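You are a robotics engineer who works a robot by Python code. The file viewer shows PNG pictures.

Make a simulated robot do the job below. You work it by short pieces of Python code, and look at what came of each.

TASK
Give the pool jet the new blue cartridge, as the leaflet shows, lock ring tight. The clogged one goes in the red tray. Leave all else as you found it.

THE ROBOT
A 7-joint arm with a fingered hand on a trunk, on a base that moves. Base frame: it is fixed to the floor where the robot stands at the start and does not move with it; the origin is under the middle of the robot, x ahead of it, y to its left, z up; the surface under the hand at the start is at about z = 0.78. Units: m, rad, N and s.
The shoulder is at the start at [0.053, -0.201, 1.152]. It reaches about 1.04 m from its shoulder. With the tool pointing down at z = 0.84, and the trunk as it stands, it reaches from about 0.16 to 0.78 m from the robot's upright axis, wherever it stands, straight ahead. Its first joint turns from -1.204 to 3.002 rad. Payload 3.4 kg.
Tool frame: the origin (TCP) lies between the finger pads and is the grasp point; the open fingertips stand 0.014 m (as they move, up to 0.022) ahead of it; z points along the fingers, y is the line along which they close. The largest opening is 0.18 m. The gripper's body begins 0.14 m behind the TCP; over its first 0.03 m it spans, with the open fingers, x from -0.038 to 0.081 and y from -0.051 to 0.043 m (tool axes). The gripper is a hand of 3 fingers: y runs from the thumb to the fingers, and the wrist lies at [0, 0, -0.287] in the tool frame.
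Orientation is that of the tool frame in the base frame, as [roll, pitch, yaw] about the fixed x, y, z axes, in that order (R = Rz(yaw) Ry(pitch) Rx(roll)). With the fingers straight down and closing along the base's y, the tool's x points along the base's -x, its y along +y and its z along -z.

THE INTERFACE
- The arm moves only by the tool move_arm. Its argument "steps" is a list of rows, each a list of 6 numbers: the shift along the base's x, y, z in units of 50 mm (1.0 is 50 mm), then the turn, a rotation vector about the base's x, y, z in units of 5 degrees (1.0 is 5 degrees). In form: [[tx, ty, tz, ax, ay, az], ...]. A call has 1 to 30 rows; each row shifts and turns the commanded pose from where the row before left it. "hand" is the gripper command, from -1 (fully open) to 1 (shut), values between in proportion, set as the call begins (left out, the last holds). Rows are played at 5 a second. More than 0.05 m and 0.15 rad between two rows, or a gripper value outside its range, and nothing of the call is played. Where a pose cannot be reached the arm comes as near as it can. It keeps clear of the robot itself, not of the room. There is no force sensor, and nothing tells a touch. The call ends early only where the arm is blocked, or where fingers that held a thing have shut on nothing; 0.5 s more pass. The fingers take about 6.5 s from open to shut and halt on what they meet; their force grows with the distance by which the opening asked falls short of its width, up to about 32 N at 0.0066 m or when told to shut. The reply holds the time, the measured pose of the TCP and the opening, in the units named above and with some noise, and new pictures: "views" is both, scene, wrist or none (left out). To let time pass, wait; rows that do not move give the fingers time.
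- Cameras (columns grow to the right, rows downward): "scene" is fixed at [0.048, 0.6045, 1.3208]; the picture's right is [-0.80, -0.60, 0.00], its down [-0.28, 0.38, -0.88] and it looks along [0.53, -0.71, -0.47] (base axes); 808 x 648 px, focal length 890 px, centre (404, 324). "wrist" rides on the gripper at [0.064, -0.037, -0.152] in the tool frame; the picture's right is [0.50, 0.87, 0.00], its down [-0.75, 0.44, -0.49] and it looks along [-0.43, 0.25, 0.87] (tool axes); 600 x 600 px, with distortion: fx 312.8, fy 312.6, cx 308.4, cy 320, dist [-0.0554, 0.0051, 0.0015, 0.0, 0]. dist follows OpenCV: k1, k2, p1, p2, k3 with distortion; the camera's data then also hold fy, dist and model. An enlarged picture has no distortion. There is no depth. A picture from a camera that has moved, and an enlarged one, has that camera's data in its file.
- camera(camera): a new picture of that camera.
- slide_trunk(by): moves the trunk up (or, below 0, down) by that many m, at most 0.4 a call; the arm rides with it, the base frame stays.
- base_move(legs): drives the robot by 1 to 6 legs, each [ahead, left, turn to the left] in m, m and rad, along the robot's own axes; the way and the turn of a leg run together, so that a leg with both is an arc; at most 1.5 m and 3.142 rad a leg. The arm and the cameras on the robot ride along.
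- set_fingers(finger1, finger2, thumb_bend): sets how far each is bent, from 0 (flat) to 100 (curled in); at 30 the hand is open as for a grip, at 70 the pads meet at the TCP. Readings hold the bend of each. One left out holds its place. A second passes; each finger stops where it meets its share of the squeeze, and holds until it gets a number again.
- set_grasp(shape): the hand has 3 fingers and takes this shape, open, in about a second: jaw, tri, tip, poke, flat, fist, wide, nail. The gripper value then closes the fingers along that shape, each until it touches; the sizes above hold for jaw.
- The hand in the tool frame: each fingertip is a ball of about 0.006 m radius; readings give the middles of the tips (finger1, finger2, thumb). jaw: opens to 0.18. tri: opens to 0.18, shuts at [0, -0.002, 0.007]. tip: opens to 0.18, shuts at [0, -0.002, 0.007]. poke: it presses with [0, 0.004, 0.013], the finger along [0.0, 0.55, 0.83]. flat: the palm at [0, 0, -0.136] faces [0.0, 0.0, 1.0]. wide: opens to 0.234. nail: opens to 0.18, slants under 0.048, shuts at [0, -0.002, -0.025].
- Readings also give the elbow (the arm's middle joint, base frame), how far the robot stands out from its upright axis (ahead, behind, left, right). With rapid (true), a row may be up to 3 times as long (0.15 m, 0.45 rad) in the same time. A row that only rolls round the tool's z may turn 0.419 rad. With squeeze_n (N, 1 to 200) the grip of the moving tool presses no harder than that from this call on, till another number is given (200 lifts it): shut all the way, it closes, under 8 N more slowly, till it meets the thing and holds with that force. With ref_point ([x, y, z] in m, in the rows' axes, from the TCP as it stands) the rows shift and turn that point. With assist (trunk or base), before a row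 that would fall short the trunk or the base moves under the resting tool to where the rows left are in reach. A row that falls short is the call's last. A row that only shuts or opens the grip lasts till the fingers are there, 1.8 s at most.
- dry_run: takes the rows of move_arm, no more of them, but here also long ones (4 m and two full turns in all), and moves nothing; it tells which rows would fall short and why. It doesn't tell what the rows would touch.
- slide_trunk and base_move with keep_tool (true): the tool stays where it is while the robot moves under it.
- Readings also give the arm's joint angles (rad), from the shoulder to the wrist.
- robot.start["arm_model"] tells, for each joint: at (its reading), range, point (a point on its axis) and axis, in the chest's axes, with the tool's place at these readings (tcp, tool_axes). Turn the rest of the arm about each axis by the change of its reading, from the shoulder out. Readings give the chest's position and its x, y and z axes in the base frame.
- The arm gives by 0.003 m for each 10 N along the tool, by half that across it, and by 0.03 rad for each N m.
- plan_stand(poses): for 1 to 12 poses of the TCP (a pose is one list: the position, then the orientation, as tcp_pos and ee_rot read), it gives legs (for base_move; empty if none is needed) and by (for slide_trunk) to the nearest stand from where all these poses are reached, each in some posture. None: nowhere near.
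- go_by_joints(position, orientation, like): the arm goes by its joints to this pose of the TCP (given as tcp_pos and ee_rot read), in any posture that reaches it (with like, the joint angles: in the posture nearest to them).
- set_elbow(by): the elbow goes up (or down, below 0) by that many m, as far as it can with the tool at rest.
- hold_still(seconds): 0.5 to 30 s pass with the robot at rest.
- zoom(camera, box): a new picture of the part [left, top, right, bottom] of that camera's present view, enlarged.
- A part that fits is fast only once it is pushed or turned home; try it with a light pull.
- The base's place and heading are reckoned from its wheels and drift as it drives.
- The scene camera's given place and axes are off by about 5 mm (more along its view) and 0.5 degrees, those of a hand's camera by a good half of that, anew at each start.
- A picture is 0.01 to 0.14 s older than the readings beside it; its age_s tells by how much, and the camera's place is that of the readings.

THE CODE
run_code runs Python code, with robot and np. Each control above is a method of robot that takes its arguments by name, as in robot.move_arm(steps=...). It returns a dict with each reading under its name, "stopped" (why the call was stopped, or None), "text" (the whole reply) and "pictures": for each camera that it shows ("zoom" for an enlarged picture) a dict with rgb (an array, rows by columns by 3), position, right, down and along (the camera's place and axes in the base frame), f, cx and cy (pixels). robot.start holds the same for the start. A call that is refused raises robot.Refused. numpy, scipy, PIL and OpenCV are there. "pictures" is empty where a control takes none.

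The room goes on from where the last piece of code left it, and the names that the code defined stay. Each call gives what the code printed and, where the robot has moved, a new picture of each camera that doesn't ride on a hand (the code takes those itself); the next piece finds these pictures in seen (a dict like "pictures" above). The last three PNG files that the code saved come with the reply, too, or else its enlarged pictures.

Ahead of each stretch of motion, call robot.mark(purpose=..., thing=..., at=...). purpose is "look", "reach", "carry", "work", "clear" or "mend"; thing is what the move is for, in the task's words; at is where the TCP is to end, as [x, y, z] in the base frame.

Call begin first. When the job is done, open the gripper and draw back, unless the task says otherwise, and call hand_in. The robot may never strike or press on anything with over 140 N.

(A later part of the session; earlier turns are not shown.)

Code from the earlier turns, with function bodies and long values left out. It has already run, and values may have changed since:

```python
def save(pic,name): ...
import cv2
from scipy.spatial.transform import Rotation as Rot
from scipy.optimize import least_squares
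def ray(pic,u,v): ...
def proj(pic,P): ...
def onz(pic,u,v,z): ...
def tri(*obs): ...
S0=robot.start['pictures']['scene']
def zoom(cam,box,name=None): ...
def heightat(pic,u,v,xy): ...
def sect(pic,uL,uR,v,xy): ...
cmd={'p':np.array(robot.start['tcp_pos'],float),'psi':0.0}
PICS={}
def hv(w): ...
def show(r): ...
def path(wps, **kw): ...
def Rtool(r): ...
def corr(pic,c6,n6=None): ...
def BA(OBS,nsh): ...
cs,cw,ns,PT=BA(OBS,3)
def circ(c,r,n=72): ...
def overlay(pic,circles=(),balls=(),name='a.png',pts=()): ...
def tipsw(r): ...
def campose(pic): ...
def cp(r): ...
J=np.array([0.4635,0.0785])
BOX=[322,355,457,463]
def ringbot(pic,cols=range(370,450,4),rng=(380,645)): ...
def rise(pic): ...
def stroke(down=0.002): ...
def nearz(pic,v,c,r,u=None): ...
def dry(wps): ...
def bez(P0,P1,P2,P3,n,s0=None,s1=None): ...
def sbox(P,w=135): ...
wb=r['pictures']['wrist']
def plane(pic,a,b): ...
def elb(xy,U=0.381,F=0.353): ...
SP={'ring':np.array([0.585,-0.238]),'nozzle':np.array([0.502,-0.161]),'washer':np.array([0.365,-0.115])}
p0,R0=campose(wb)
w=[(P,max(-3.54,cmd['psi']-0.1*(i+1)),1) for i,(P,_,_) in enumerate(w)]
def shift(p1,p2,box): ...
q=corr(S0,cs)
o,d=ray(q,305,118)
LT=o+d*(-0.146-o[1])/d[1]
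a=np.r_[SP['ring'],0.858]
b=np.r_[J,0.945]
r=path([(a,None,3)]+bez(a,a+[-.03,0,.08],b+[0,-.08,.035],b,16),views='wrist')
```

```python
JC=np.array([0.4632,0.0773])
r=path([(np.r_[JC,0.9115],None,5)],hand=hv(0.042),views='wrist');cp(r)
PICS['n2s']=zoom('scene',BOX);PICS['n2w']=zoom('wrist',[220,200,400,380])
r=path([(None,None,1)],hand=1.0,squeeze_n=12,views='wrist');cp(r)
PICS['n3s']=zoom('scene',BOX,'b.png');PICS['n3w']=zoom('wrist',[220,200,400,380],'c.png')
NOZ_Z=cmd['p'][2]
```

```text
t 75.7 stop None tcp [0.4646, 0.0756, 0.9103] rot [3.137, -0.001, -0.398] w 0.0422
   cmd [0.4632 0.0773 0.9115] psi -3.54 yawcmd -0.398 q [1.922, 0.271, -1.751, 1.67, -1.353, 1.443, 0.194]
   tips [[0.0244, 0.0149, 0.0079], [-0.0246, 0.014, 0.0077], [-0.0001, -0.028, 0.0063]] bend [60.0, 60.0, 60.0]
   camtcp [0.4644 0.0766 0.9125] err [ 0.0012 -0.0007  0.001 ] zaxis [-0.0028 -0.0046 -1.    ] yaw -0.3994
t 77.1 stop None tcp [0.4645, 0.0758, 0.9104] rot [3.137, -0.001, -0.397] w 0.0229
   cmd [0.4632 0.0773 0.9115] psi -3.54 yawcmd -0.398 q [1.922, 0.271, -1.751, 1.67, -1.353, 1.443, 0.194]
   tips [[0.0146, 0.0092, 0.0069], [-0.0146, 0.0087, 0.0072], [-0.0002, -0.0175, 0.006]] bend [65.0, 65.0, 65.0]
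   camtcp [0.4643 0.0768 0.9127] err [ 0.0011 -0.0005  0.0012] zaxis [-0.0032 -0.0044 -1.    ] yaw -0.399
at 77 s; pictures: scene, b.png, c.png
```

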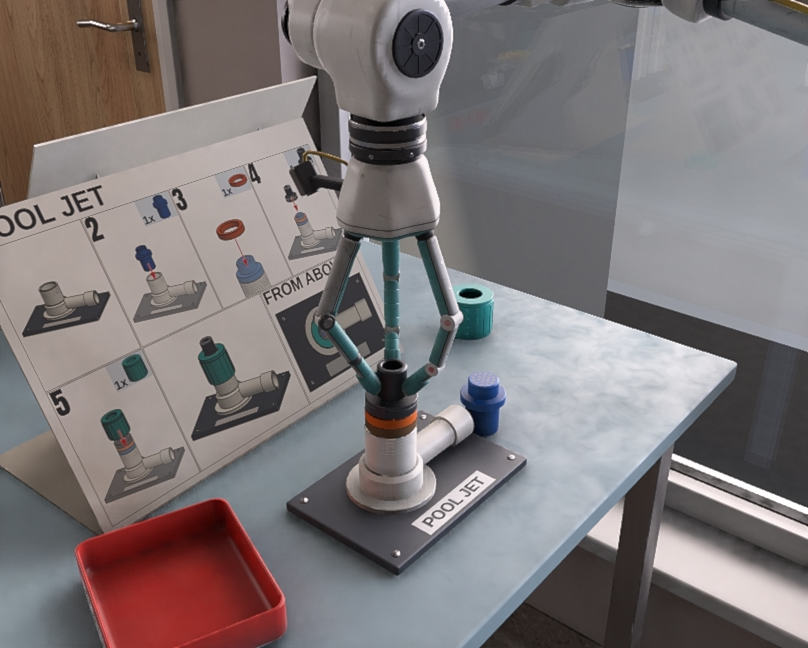

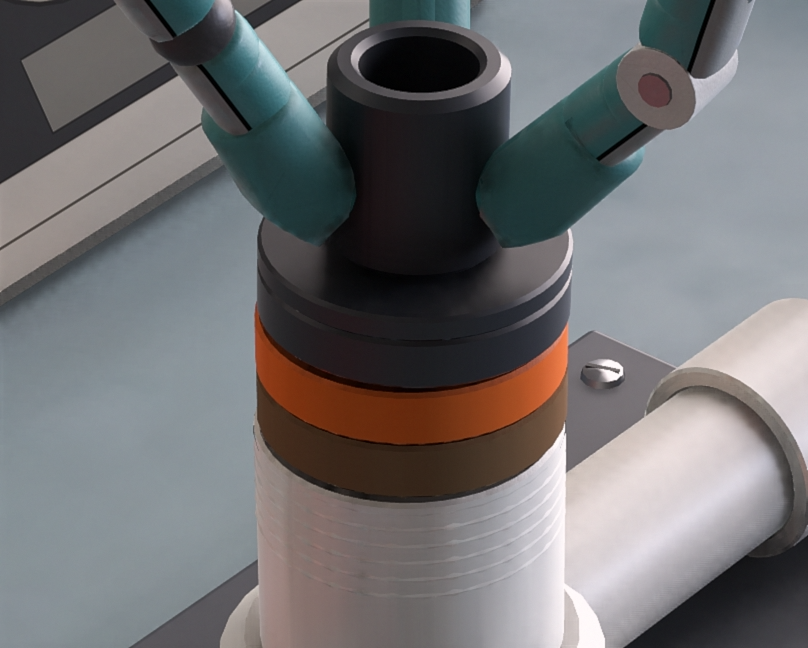

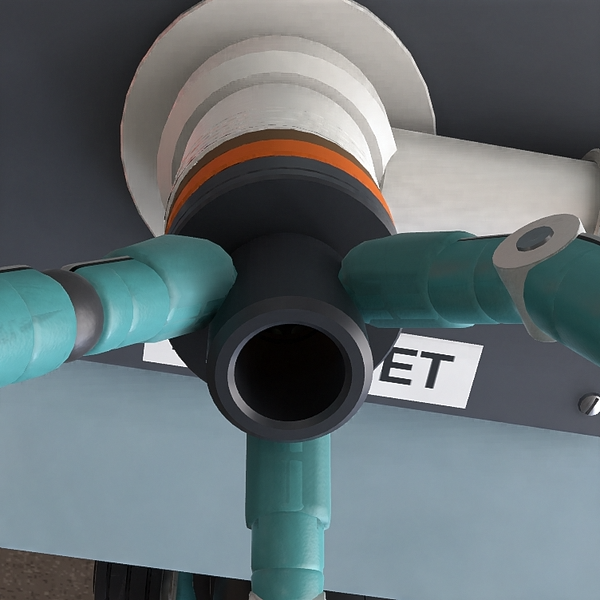

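```python
robot.mark(purpose='carry',thing='nozzle',at=[0.502,-0.161,0.815])
p=cmd['p'].copy()
r=path([(p+[0,.0016,.002],None,1),(p+[0,.0014,.022],None,4)],views='wrist');cp(r)
PICS['n4s']=zoom('scene',[295,320,485,472],'b.png');PICS['n4w']=zoom('wrist',[220,200,400,380],'c.png')
```

```text
t 78.5 stop None tcp [0.4631, 0.0777, 0.9314] rot [3.136, -0.001, -0.397] w 0.0227
   cmd [0.4632 0.0787 0.9335] psi -3.54 yawcmd -0.398 q [1.962, 0.269, -1.745, 1.663, -1.311, 1.459, 0.183]
   tips [[0.0146, 0.0092, 0.0069], [-0.0146, 0.0087, 0.0072], [-0.0006, -0.0177, 0.0072]] bend [66.0, 65.0, 65.0]
   camtcp [0.4634 0.0772 0.9328] err [ 0.0002 -0.0015 -0.0007] zaxis [-0.0033 -0.0052 -1.    ] yaw -0.3977
at 79 s; pictures: scene, b.png, c.png
```

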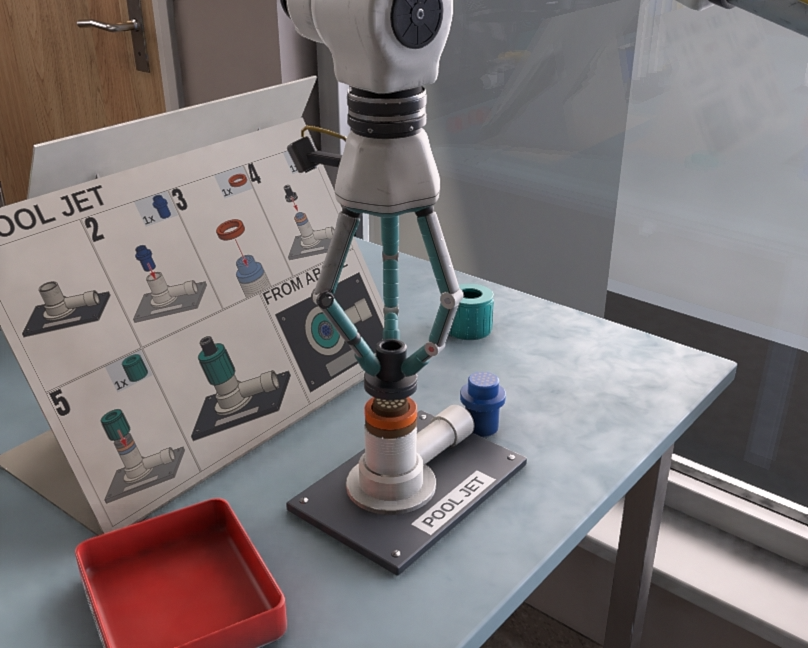

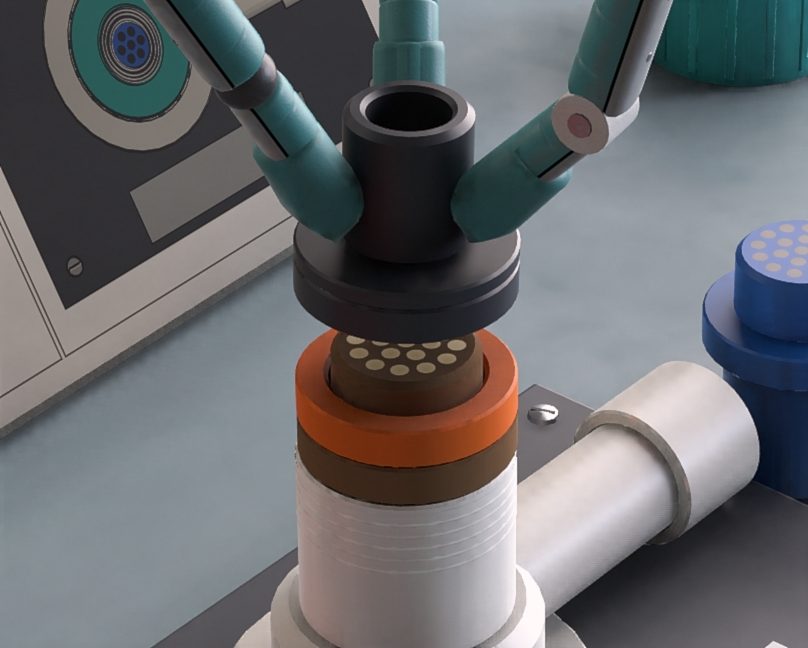

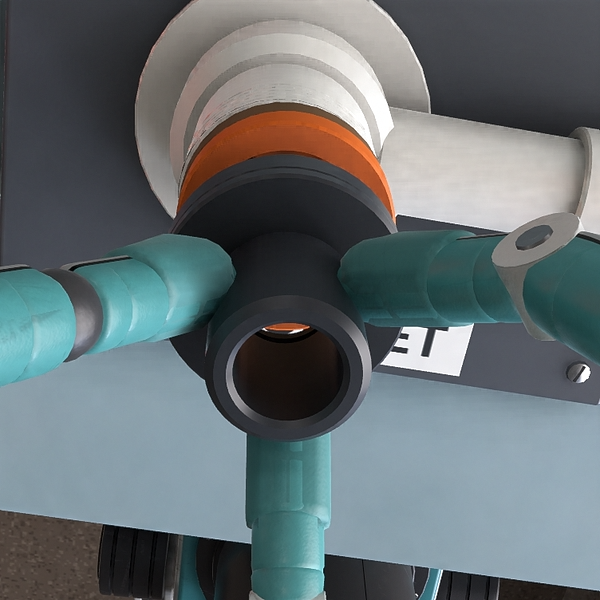

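```python
a=cmd['p'].copy();b=np.r_[SP['nozzle'],0.83]
r=path(bez(a,a+[.01,-.09,.015],b+[0,0,.10],b,14)+[(np.r_[SP['nozzle'],0.819],None,2),(np.r_[SP['nozzle'],0.8125],None,3)],views='wrist');cp(r);print(r['elbow'],r['stands out'])
NB=sbox(np.r_[SP['nozzle'],.805])
PICS['n5s']=zoom('scene',NB,'b.png');PICS['n5w']=zoom('wrist',[220,200,400,380],'c.png')
PICS['stack2']=zoom('scene',BOX,'a.png')
```

```text
t 82.7 stop None tcp [0.5037, -0.1609, 0.8121] rot [3.137, -0.001, -0.398] w 0.0219
   cmd [ 0.502  -0.161   0.8125] psi -3.54 yawcmd -0.398 q [1.815, 0.822, -1.885, 1.82, -1.541, 1.346, -0.19]
   tips [[0.014, 0.0082, 0.0081], [-0.0154, 0.0085, 0.0066], [-0.0006, -0.0177, 0.0072]] bend [66.0, 65.0, 65.0]
   camtcp [ 0.5028 -0.1596  0.8134] err [0.0008 0.0014 0.0009] zaxis [-0.004  -0.0032 -1.    ] yaw -0.3987
[0.3352, -0.4618, 1.1843] [0.611, 0.255, 0.238, 0.547]
at 83 s; pictures: scene, b.png, c.png, a.png
```

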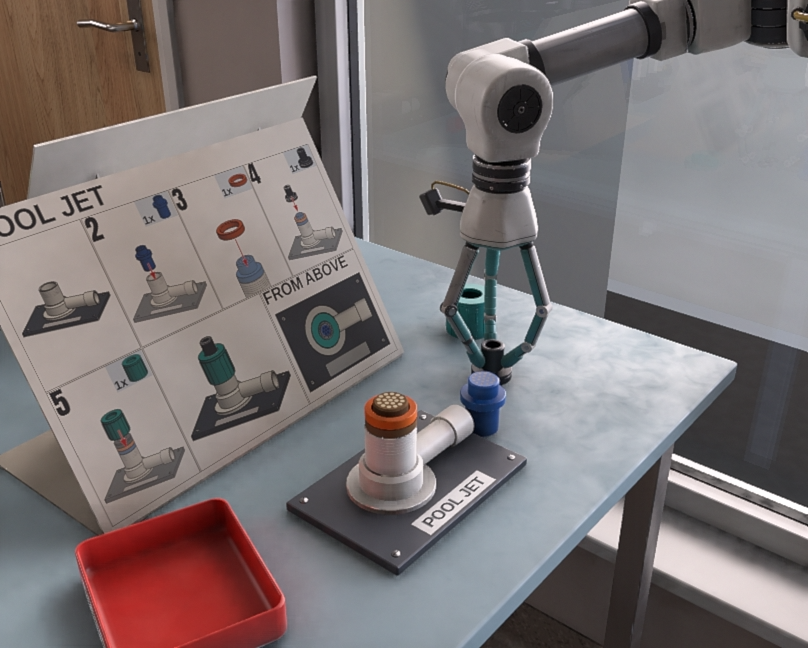

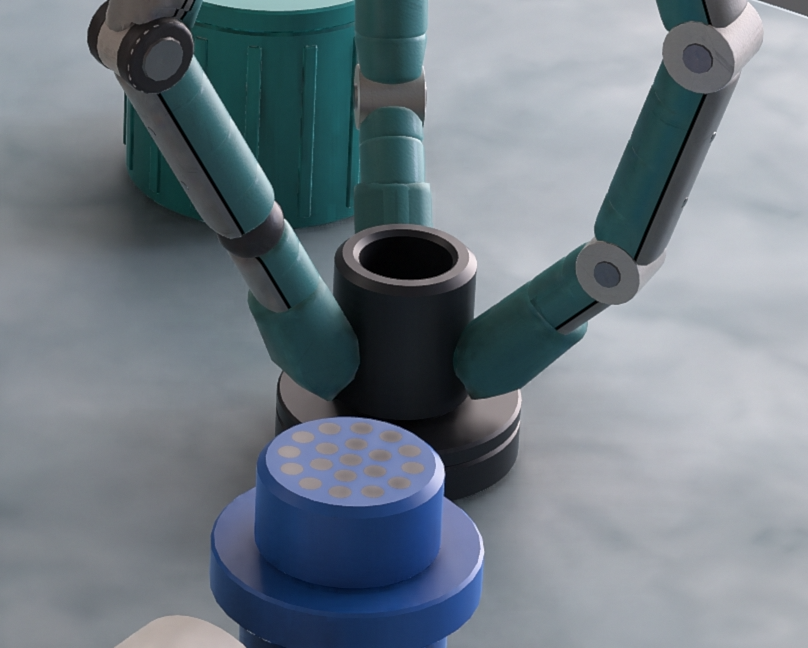

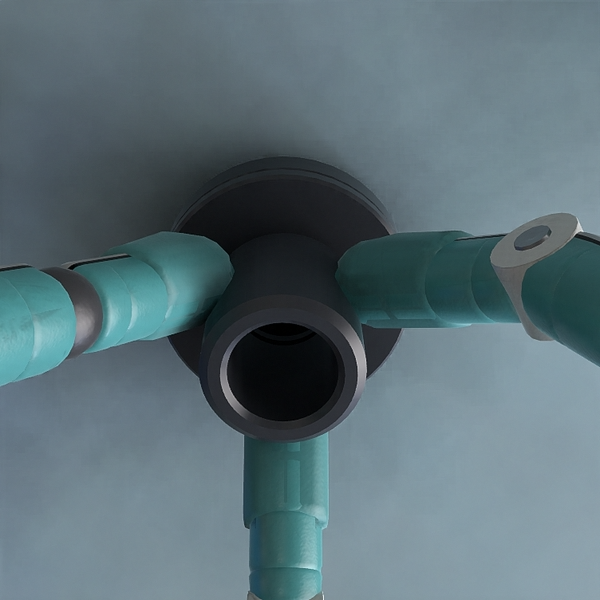

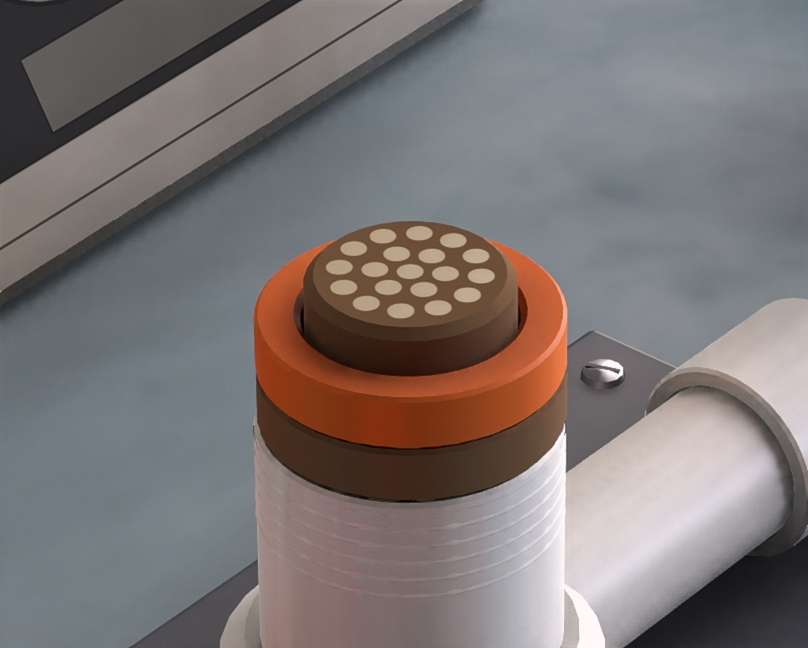

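```python
robot.mark(purpose='clear',thing='nozzle',at=[0.502,-0.161,0.85])
r=path([(None,None,1)],hand=hv(0.045),views='wrist');cp(r)
PICS['n6s']=zoom('scene',NB);PICS['n6w']=zoom('wrist',[220,200,400,380])
robot.mark(purpose='reach',thing='orange washer',at=[0.4635,0.0785,0.884])
a=np.r_[SP['nozzle'],0.848];JC=np.array([0.4630,0.0785]);b=np.r_[JC,0.912]
r=path([(a,None,3)]+bez(a,a+[0,0,.07],b+[0.003,-.03,.04],b,14)+[(np.r_[JC,0.898],None,2)],hand=hv(0.066),views='wrist');cp(r)
PICS['o1s']=zoom('scene',BOX);PICS['o1w']=zoom('wrist',[220,200,400,380])
s2=PICS['stack2'];print('washer bottom',nearz(s2,449,J,.0235),'top',nearz(s2,397,J,.023),'cart top',heightat(corr(s2,cs),410,271,J))
def tipsc(r):
    p,R=campose(r['pictures']['wrist']);w=r['gripper_width']/2+.006
    return p+np.array([[w*.866,w*.5,.007],[-w*.866,w*.5,.007],[0,-w,.007]])@R.T
overlay(corr(PICS['o1s'],cs),balls=tipsc(r),circles=[(np.r_[J,.8795],.0235)],name='b.png')
overlay(corr(PICS['o1w'],cw),balls=tipsc(r),circles=[(np.r_[J,.8795],.0235)],name='c.png')
```

```text
t 84.1 stop None tcp [0.5036, -0.1607, 0.8101] rot [3.137, -0.001, -0.398] w 0.0443
   cmd [ 0.502  -0.161   0.8125] psi -3.54 yawcmd -0.398 q [1.813, 0.822, -1.887, 1.82, -1.543, 1.344, -0.19]
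   tips [[0.0255, 0.0132, 0.0066], [-0.0249, 0.0138, 0.007], [-0.0003, -0.0296, 0.0067]] bend [60.0, 60.0, 60.0]
   camtcp [ 0.5035 -0.1612  0.8106] err [ 0.0015 -0.0002 -0.0019] zaxis [-0.0038 -0.0051 -1.    ] yaw -0.398
t 88.4 stop None tcp [0.4641, 0.0768, 0.8949] rot [3.136, -0.001, -0.398] w 0.0659
   cmd [0.463  0.0785 0.898 ] psi -3.54 yawcmd -0.398 q [1.902, 0.265, -1.763, 1.672, -1.372, 1.426, 0.199]
   tips [[0.0342, 0.0196, 0.0067], [-0.0339, 0.0201, 0.0066], [0.0001, -0.0388, 0.0074]] bend [55.0, 55.0, 55.0]
   camtcp [0.4642 0.0764 0.897 ] err [ 0.0012 -0.0021 -0.001 ] zaxis [-0.0028 -0.0045 -1.    ] yaw -0.3982
washer bottom 0.87 top 0.8788 cart top (np.float64(0.8856237657127431), array(-0.0004))
at 88 s; pictures: scene, b.png, c.png
```

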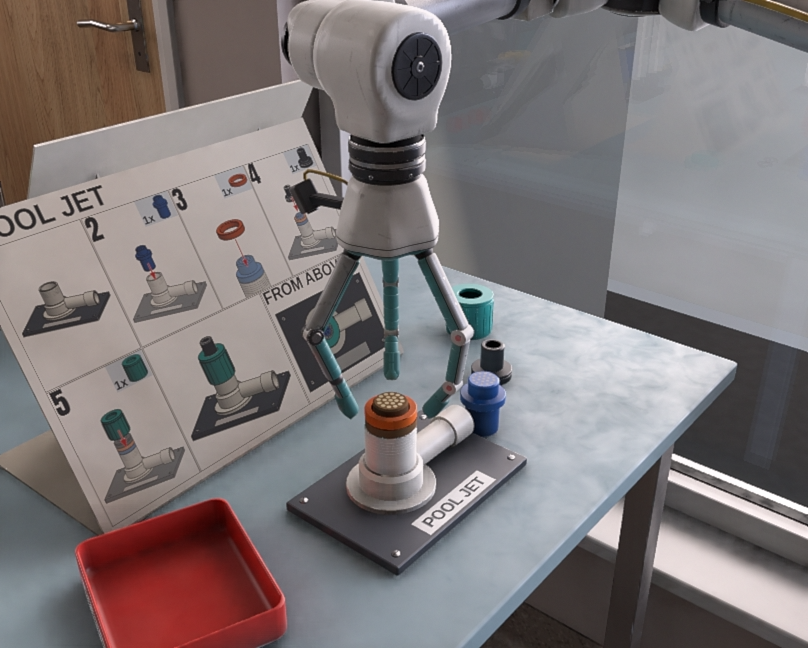

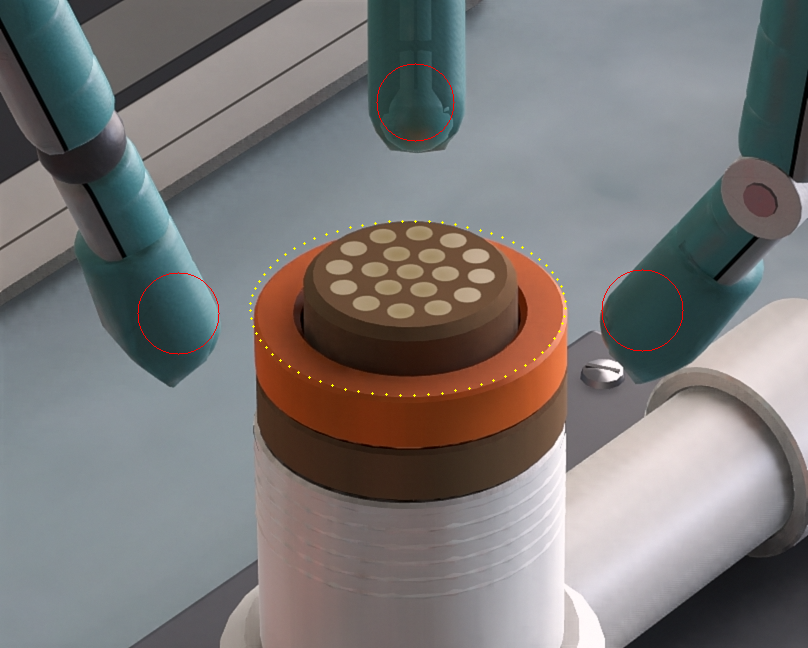

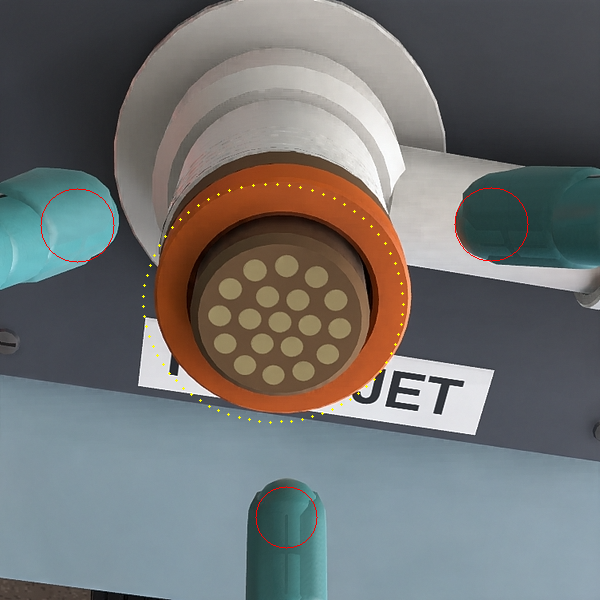

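```python
def pnp(pic,obs,sig=1.0):
    def res(x):
        q=corr(pic,cw,x)
        return np.r_[np.concatenate([(proj(q,P)[0]-[u,v])/sig for P,u,v in obs]),x[:3]/.0015,x[3:]/.002]
    s=least_squares(res,np.zeros(6),x_scale=1e-3);p,R=campose(pic)
    dR=Rot.from_rotvec(s.x[3:]).as_matrix();p2=pic['position']+s.x[:3]+dR@(p-pic['position'])
    print('   vis tcp',p2,'vs cmd',p2-cmd['p'],'z',(dR@R)[:,2],'res',np.abs(s.fun[:-6]).max().round(2))
    return p2,dR@R,corr(pic,cw,s.x)
CT=onz(corr(s2,cs),410,271,0.8854);print(CT)
p2,R2,qc=pnp(PICS['o1w'],[(CT,280,322),(PT['L1'],145,318),(PT['L2'],138,386),(PT['L4'],476,434),(PT['L3'],494,370)])
p2,R2,qc=pnp(PICS['o1w'],[(PT['L1'],145,318),(PT['L2'],138,386),(PT['L4'],476,434),(PT['L3'],494,370)])
print(tri((qc,280,322),(corr(s2,cs),410,271)))
z=zoom('wrist',[150,100,470,420],'a.png');PICS['o1wf']=z
```

```text
[0.4634 0.078  0.8854]
   vis tcp [0.4628 0.077  0.8954] vs cmd [-0.0002 -0.0015 -0.0026] z [-0.004  -0.0065 -1.    ] res 1.25
   vis tcp [0.4627 0.0767 0.8954] vs cmd [-0.0003 -0.0018 -0.0026] z [-0.0032 -0.0052 -1.    ] res 0.96
(array([0.4633, 0.0777, 0.8854]), [0.0002, 0.0002])
at 88 s; pictures: a.png
```

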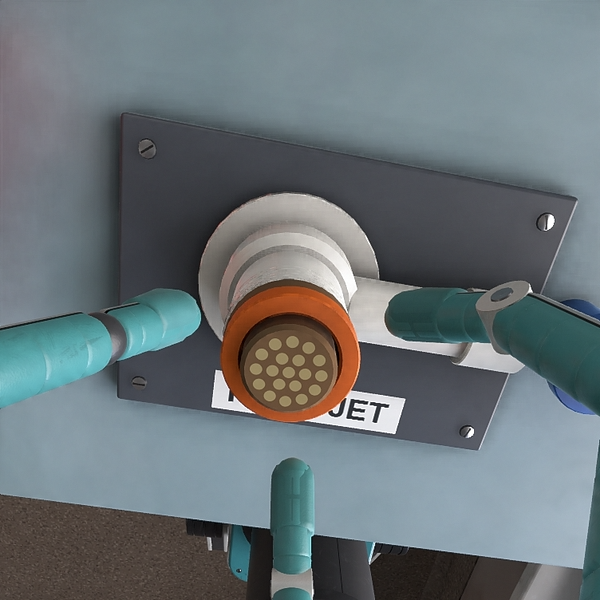

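```python
def refine_corner(pic,uv,w=5):
    g=cv2.cvtColor(pic['rgb'],cv2.COLOR_RGB2GRAY)
    return cv2.cornerSubPix(g,np.array([[uv]],np.float32),(w,w),(-1,-1),(3,40,.01))[0,0]
REF=PICS['o1wf'];REFP={'A':(467,432),'B':(139,382),'C':(147,149),'D':(546,222),'L2':(211,408),'L4':(396,434),'L3':(406,399),'L1':(215,369)}
def vis(keys=None,name=None):
    z=zoom('wrist',[150,100,470,420],name);q=corr(z,cw);obs=[]
    A=cv2.cvtColor(REF['rgb'],cv2.COLOR_RGB2GRAY);B=cv2.cvtColor(z['rgb'],cv2.COLOR_RGB2GRAY)
    pts=np.array([PT[k] for k in 'ABCD'])
    H=cv2.getPerspectiveTransform(proj(REFQ,pts).astype(np.float32),proj(q,pts).astype(np.float32));Aw=cv2.warpPerspective(A,H,(600,600))
    for k in keys or REFP:
        u0,v0=cv2.perspectiveTransform(np.array([[REFP[k]]],float),H)[0,0];u,v=int(round(u0)),int(round(v0));h=11;s=12
        if min(u,v)<h+s or max(u,v)>599-h-s: continue
        m=cv2.matchTemplate(B[v-h-s:v+h+s+1,u-h-s:u+h+s+1],Aw[v-h:v+h+1,u-h:u+h+1],cv2.TM_CCOEFF_NORMED);_,mx,_,(x,y)=cv2.minMaxLoc(m)
        if mx>0.75 and 0<x<2*s and 0<y<2*s:
            f=lambda a,b,c:0.5*(a-c)/(a-2*b+c)
            obs.append((PT[k],u0+x-s+f(*m[y,x-1:x+2]),v0+y-s+f(*m[y-1:y+2,x])));print(k,end=' ')
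    return pnp(z,obs)
_,_,REFQ=pnp(REF,[(PT[k],*v) for k,v in REFP.items()]+[(CT,288,371)])
r=path([(cmd['p']+[.0005,.0011,-.0122],None,3)],hand=hv(0.056),views='wrist');cp(r)
pv,Rv,qv=vis()
def tipsv(p,R,w):
    w=w/2+.006;return p+np.array([[w*.866,w*.5,.007],[-w*.866,w*.5,.007],[0,-w,.007]])@R.T
PICS['o2s']=zoom('scene',BOX);PICS['o2w']=zoom('wrist',[220,200,400,380],'c.png')
overlay(corr(PICS['o2s'],cs),balls=tipsv(pv,Rv,r['gripper_width']),circles=[(np.r_[J,.8755],r['gripper_width']/2)],name='b.png')
```

```text
vis tcp [0.4631 0.0767 0.8966] vs cmd [ 0.0001 -0.0018 -0.0014] z [-0.0026 -0.0044 -1.    ] res 1.51
t 89.3 stop None tcp [0.4651, 0.0785, 0.884] rot [3.136, -0.001, -0.398] w 0.0553
   cmd [0.4635 0.0796 0.8858] psi -3.54 yawcmd -0.398 q [1.887, 0.26, -1.773, 1.667, -1.388, 1.412, 0.201]
   tips [[0.0302, 0.017, 0.0067], [-0.0284, 0.0167, 0.0069], [0.0001, -0.0342, 0.0062]] bend [58.0, 58.0, 58.0]
   camtcp [0.4642 0.0781 0.8842] err [ 0.0007 -0.0015 -0.0016] zaxis [-0.0013 -0.0039 -1.    ] yaw -0.3992
A B C D L2 L4 L3 L1    vis tcp [0.4642 0.0781 0.8853] vs cmd [ 0.0007 -0.0015 -0.0005] z [-0.0013 -0.0037 -1.    ] res 1.75
at 89 s; pictures: scene, c.png, b.png
```

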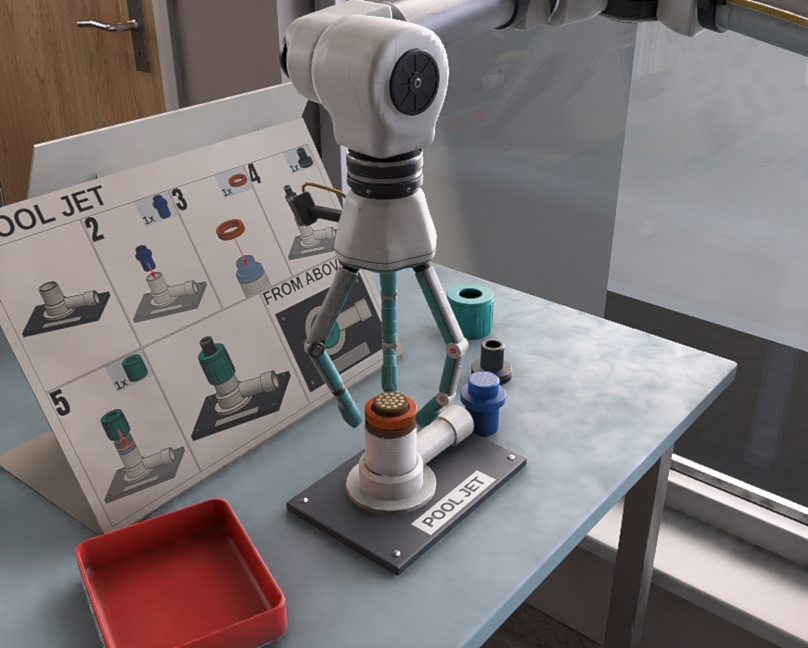

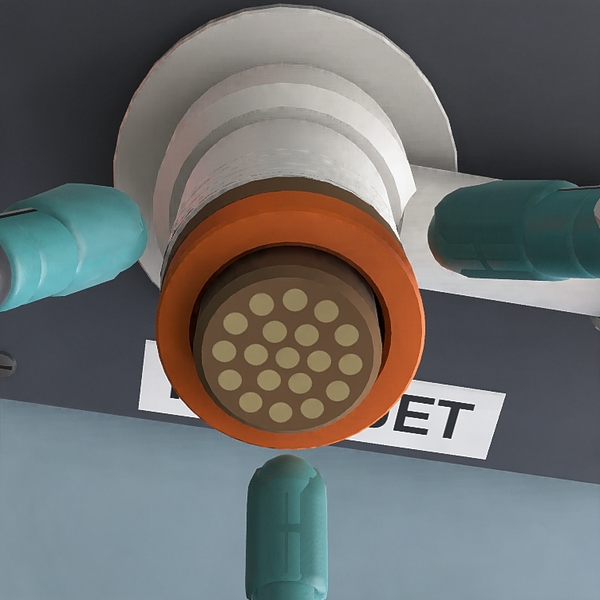

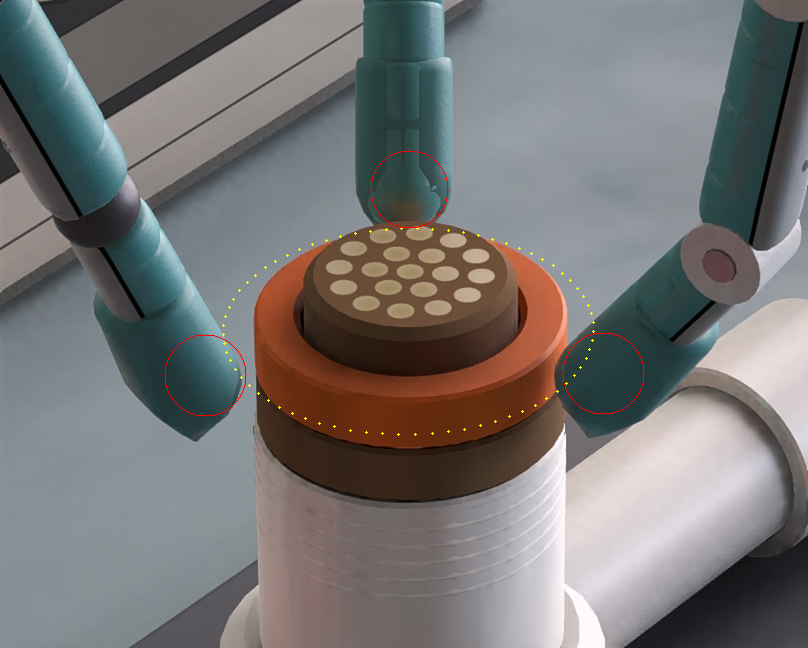

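```python
r=path([(cmd['p']+[-.0012,0,-.001],None,1),(None,None,3)],hand=1.0,squeeze_n=10,views='wrist');cp(r)
pv,Rv,qv=vis()
PICS['o3s']=zoom('scene',BOX,'b.png');PICS['o3w']=zoom('wrist',[220,200,400,380],'c.png')
```

```text
t 90.4 stop None tcp [0.4628, 0.077, 0.8835] rot [3.137, -0.001, -0.397] w 0.0428
   cmd [0.4623 0.0796 0.8848] psi -3.54 yawcmd -0.398 q [1.885, 0.26, -1.773, 1.67, -1.389, 1.41, 0.204]
   tips [[0.024, 0.0138, 0.0063], [-0.0233, 0.0134, 0.0064], [-0.0002, -0.0253, 0.0068]] bend [61.0, 61.0, 61.0]
   camtcp [0.4646 0.0779 0.8834] err [ 0.0023 -0.0017 -0.0014] zaxis [-0.0025 -0.0047 -1.    ] yaw -0.3997
A C D L2 L4 L3 L1    vis tcp [0.4633 0.0783 0.8838] vs cmd [ 0.001  -0.0013 -0.001 ] z [-0.0026 -0.0047 -1.    ] res 1.23
at 90 s; pictures: scene, b.png, c.png
```

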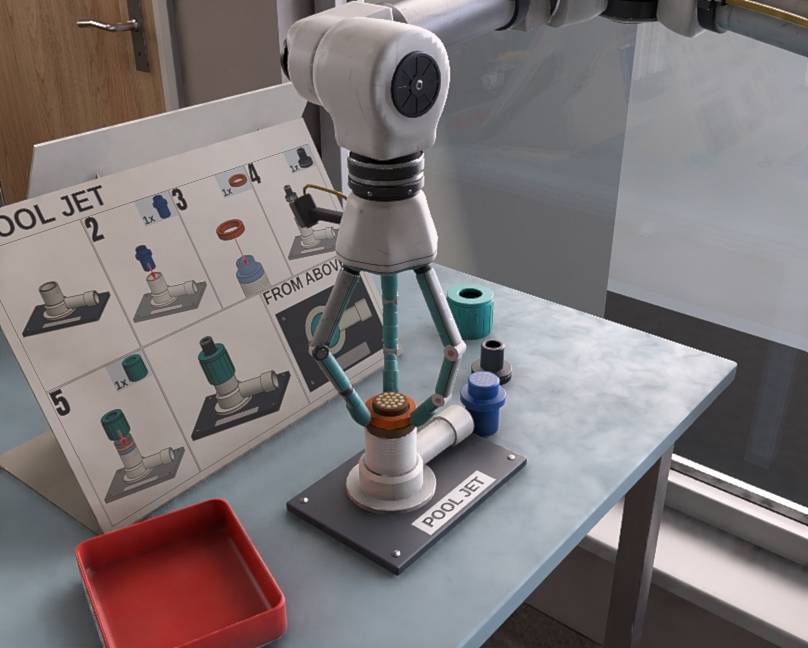

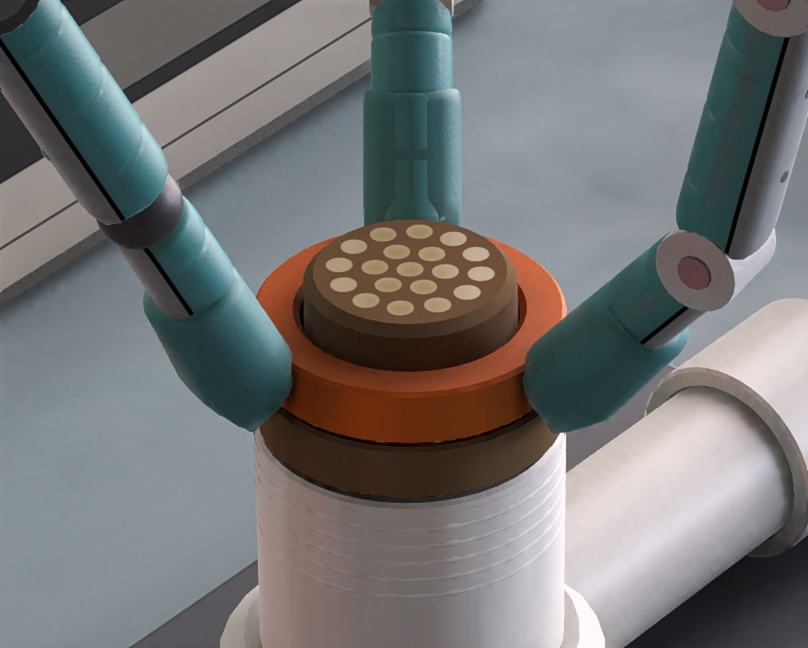

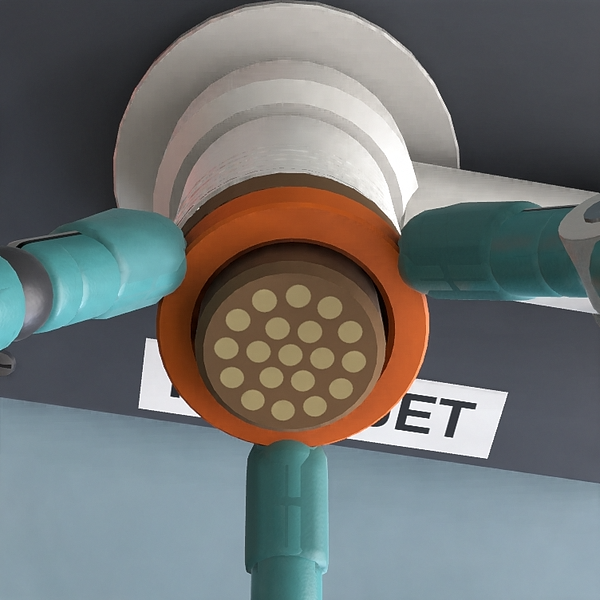

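```python
WASH_CMD=cmd['p'].copy()
robot.mark(purpose='carry',thing='orange washer',at=[0.365,-0.115,0.795])
r=path([(cmd['p']+[0.0003,0,.028],None,6)],views='wrist');cp(r)
pv,Rv,qv=vis()
PICS['o4s']=zoom('scene',BOX,'b.png');PICS['o4w']=zoom('wrist',[220,200,400,380],'c.png')
```

```text
t 92.0 stop None tcp [0.4641, 0.0784, 0.9105] rot [3.137, -0.001, -0.397] w 0.0429
   cmd [0.4626 0.0796 0.9128] psi -3.54 yawcmd -0.398 q [1.937, 0.262, -1.761, 1.665, -1.339, 1.435, 0.19]
   tips [[0.024, 0.0138, 0.0063], [-0.0228, 0.0134, 0.0071], [-0.0005, -0.0262, 0.006]] bend [61.0, 61.0, 61.0]
   camtcp [0.4647 0.0797 0.9121] err [ 0.0021  0.0001 -0.0007] zaxis [-0.0042 -0.0031 -1.    ] yaw -0.3984
A C D L4 L3    vis tcp [0.4643 0.0789 0.9122] vs cmd [ 0.0017 -0.0007 -0.0006] z [-0.0041 -0.0037 -1.    ] res 0.87
at 92 s; pictures: scene, b.png, c.png
```

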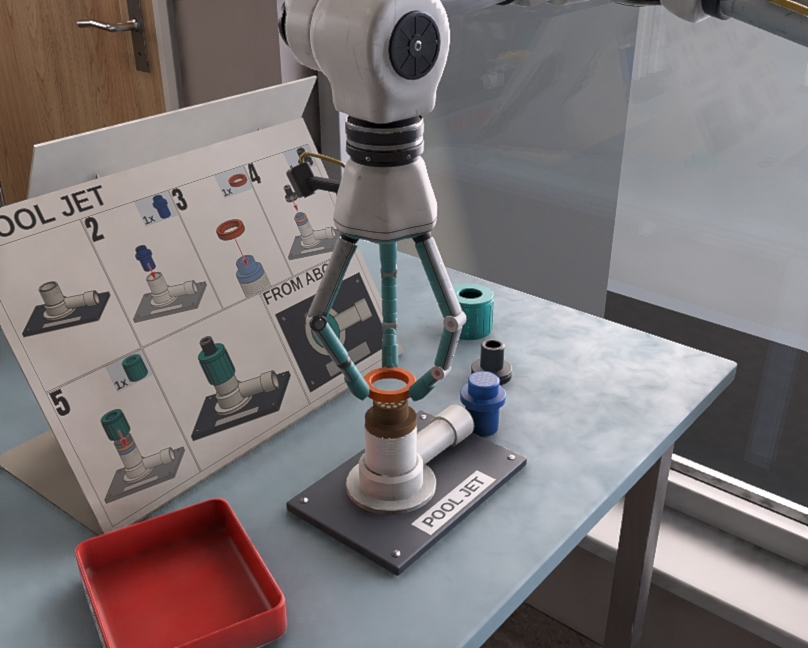

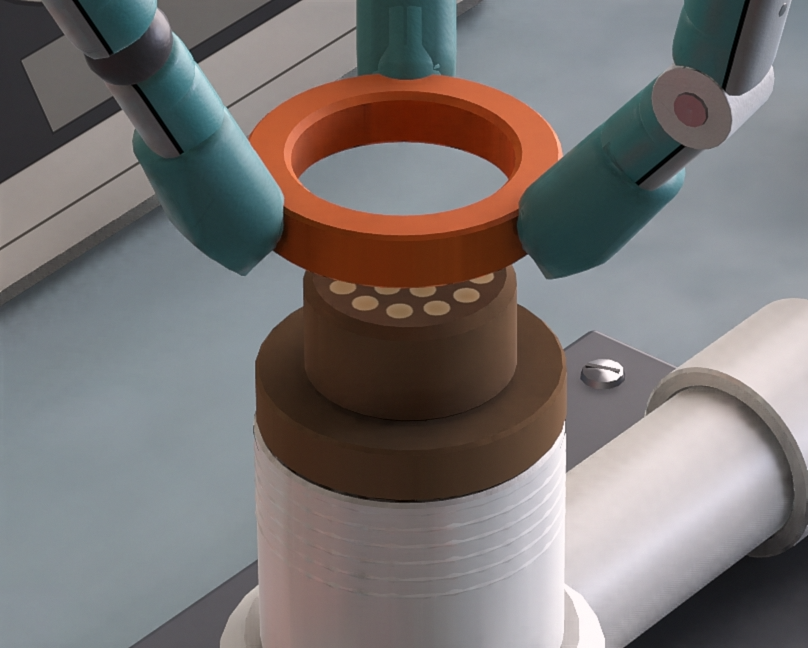

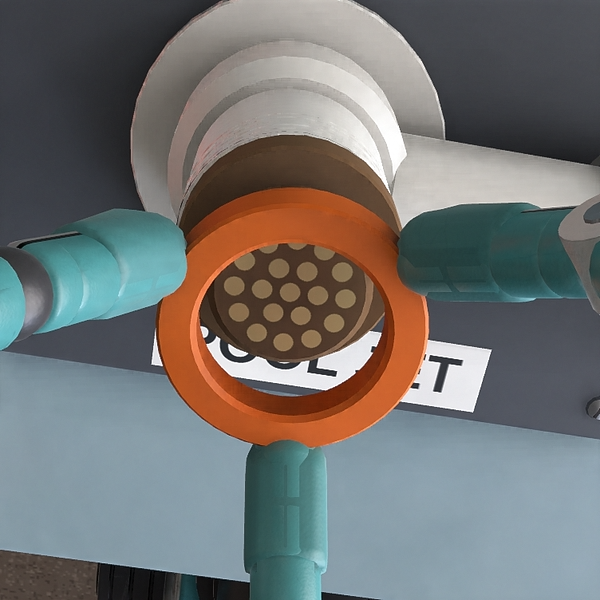

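```python
a=cmd['p'].copy();b=np.r_[SP['washer'],0.815]
w=bez(a,a+[-.04,-.07,.012],b+[0,0,.10],b,14);print([elb(P[:2])[1].round(3) for P,_,_ in w][-3:])
r=path(w+[(np.r_[SP['washer'],0.801],None,2),(np.r_[SP['washer'],0.7945],None,3)],views='wrist');cp(r);print(r['elbow'],r['stands out'])
WB=sbox(np.r_[SP['washer'],.80])
PICS['o5s']=zoom('scene',WB,'b.png');PICS['o5w']=zoom('wrist',[220,200,400,380],'c.png')
PICS['stack3']=zoom('scene',BOX)
```

```text
[np.float64(-0.459), np.float64(-0.464), np.float64(-0.466)]
t 96.0 stop None tcp [0.3656, -0.1156, 0.7945] rot [3.136, -0.001, -0.397] w 0.0436
   cmd [ 0.365  -0.115   0.7945] psi -3.54 yawcmd -0.398 q [1.812, 0.791, -1.932, 2.211, -1.66, 1.309, 0.244]
   tips [[0.0243, 0.0134, 0.0056], [-0.022, 0.0141, 0.0071], [0.0001, -0.0264, 0.0062]] bend [61.0, 61.0, 61.0]
   camtcp [ 0.364  -0.115   0.7958] err [-0.001   0.      0.0013] zaxis [-0.0059 -0.0054 -1.    ] yaw -0.3986
[0.3437, -0.4515, 1.1828] [0.476, 0.255, 0.238, 0.536]
at 96 s; pictures: scene, b.png, c.png
```

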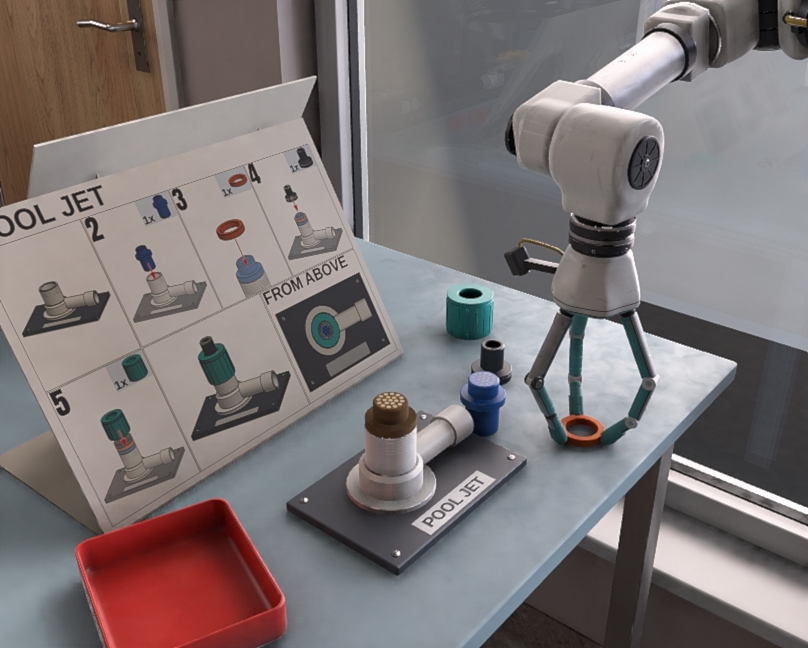

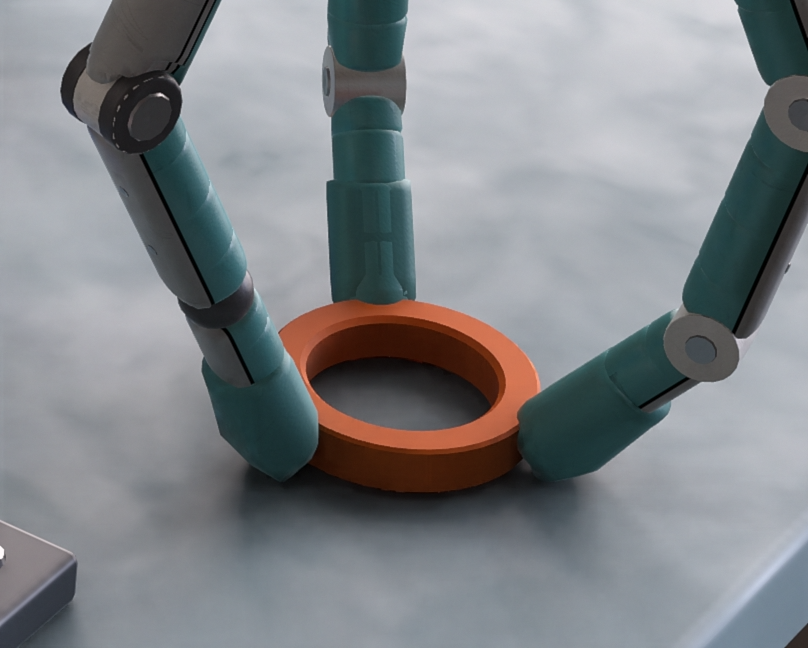

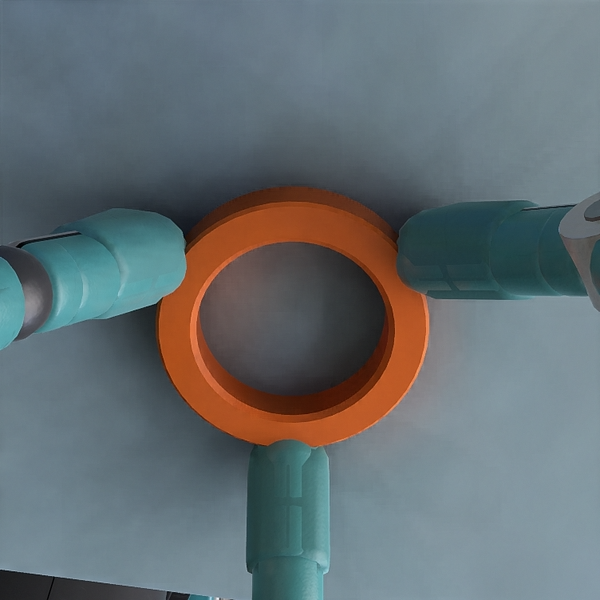

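```python
robot.mark(purpose='clear',thing='orange washer',at=[0.365,-0.115,0.82])
r=path([(None,None,1)],hand=hv(0.058),views='wrist');cp(r)
PICS['o6s']=zoom('scene',WB,'a.png');PICS['o6w']=zoom('wrist',[220,200,400,380]);WASH_R=r
print(shift(PICS['o5s'],PICS['o6s'],(325,310,515,480)))
robot.mark(purpose='reach',thing='clogged cartridge',at=[0.4635,0.0785,0.887])
a=np.r_[SP['washer'],0.82];JC=np.array([0.4625,0.0793]);b=np.r_[JC,0.915]
r=path([(a,None,3)]+bez(a,a+[0,0,.09],b+[-.015,-.03,.035],b,14)+[(np.r_[JC,0.901],None,2)],views='wrist');cp(r)
pv,Rv,qv=vis()
PICS['c1s']=zoom('scene',BOX,'b.png');PICS['c1w']=zoom('wrist',[220,200,400,380],'c.png')
```

```text
t 97.6 stop None tcp [0.3655, -0.1158, 0.7937] rot [3.137, -0.001, -0.397] w 0.0548
   cmd [ 0.365  -0.115   0.7945] psi -3.54 yawcmd -0.398 q [1.81, 0.792, -1.932, 2.211, -1.663, 1.307, 0.243]
   tips [[0.0278, 0.0163, 0.0055], [-0.0266, 0.0152, 0.006], [-0.0002, -0.0321, 0.0055]] bend [59.0, 60.0, 58.0]
   camtcp [ 0.366  -0.115   0.7956] err [ 0.001  -0.      0.0011] zaxis [-0.0039 -0.0028 -1.    ] yaw -0.3978
(np.float32(-4.04), np.float32(2.06), 0.987)
t 101.9 stop None tcp [0.4652, 0.0795, 0.8993] rot [3.136, -0.001, -0.398] w 0.0571
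   cmd [0.4625 0.0793 0.901 ] psi -3.54 yawcmd -0.398 q [1.918, 0.26, -1.766, 1.67, -1.358, 1.426, 0.201]
   tips [[0.0305, 0.0183, 0.0077], [-0.0315, 0.0184, 0.0065], [0.0004, -0.0347, 0.0075]] bend [57.0, 57.0, 57.0]
   camtcp [0.4634 0.0802 0.8998] err [ 0.0009  0.0009 -0.0012] zaxis [-0.0034 -0.0049 -1.    ] yaw -0.3973
A B C D L2 L4 L3 L1    vis tcp [0.4627 0.0792 0.8997] vs cmd [ 0.0002 -0.0001 -0.0013] z [-0.0034 -0.0052 -1.    ] res 1.48
at 102 s; pictures: scene, a.png, b.png, c.png
```

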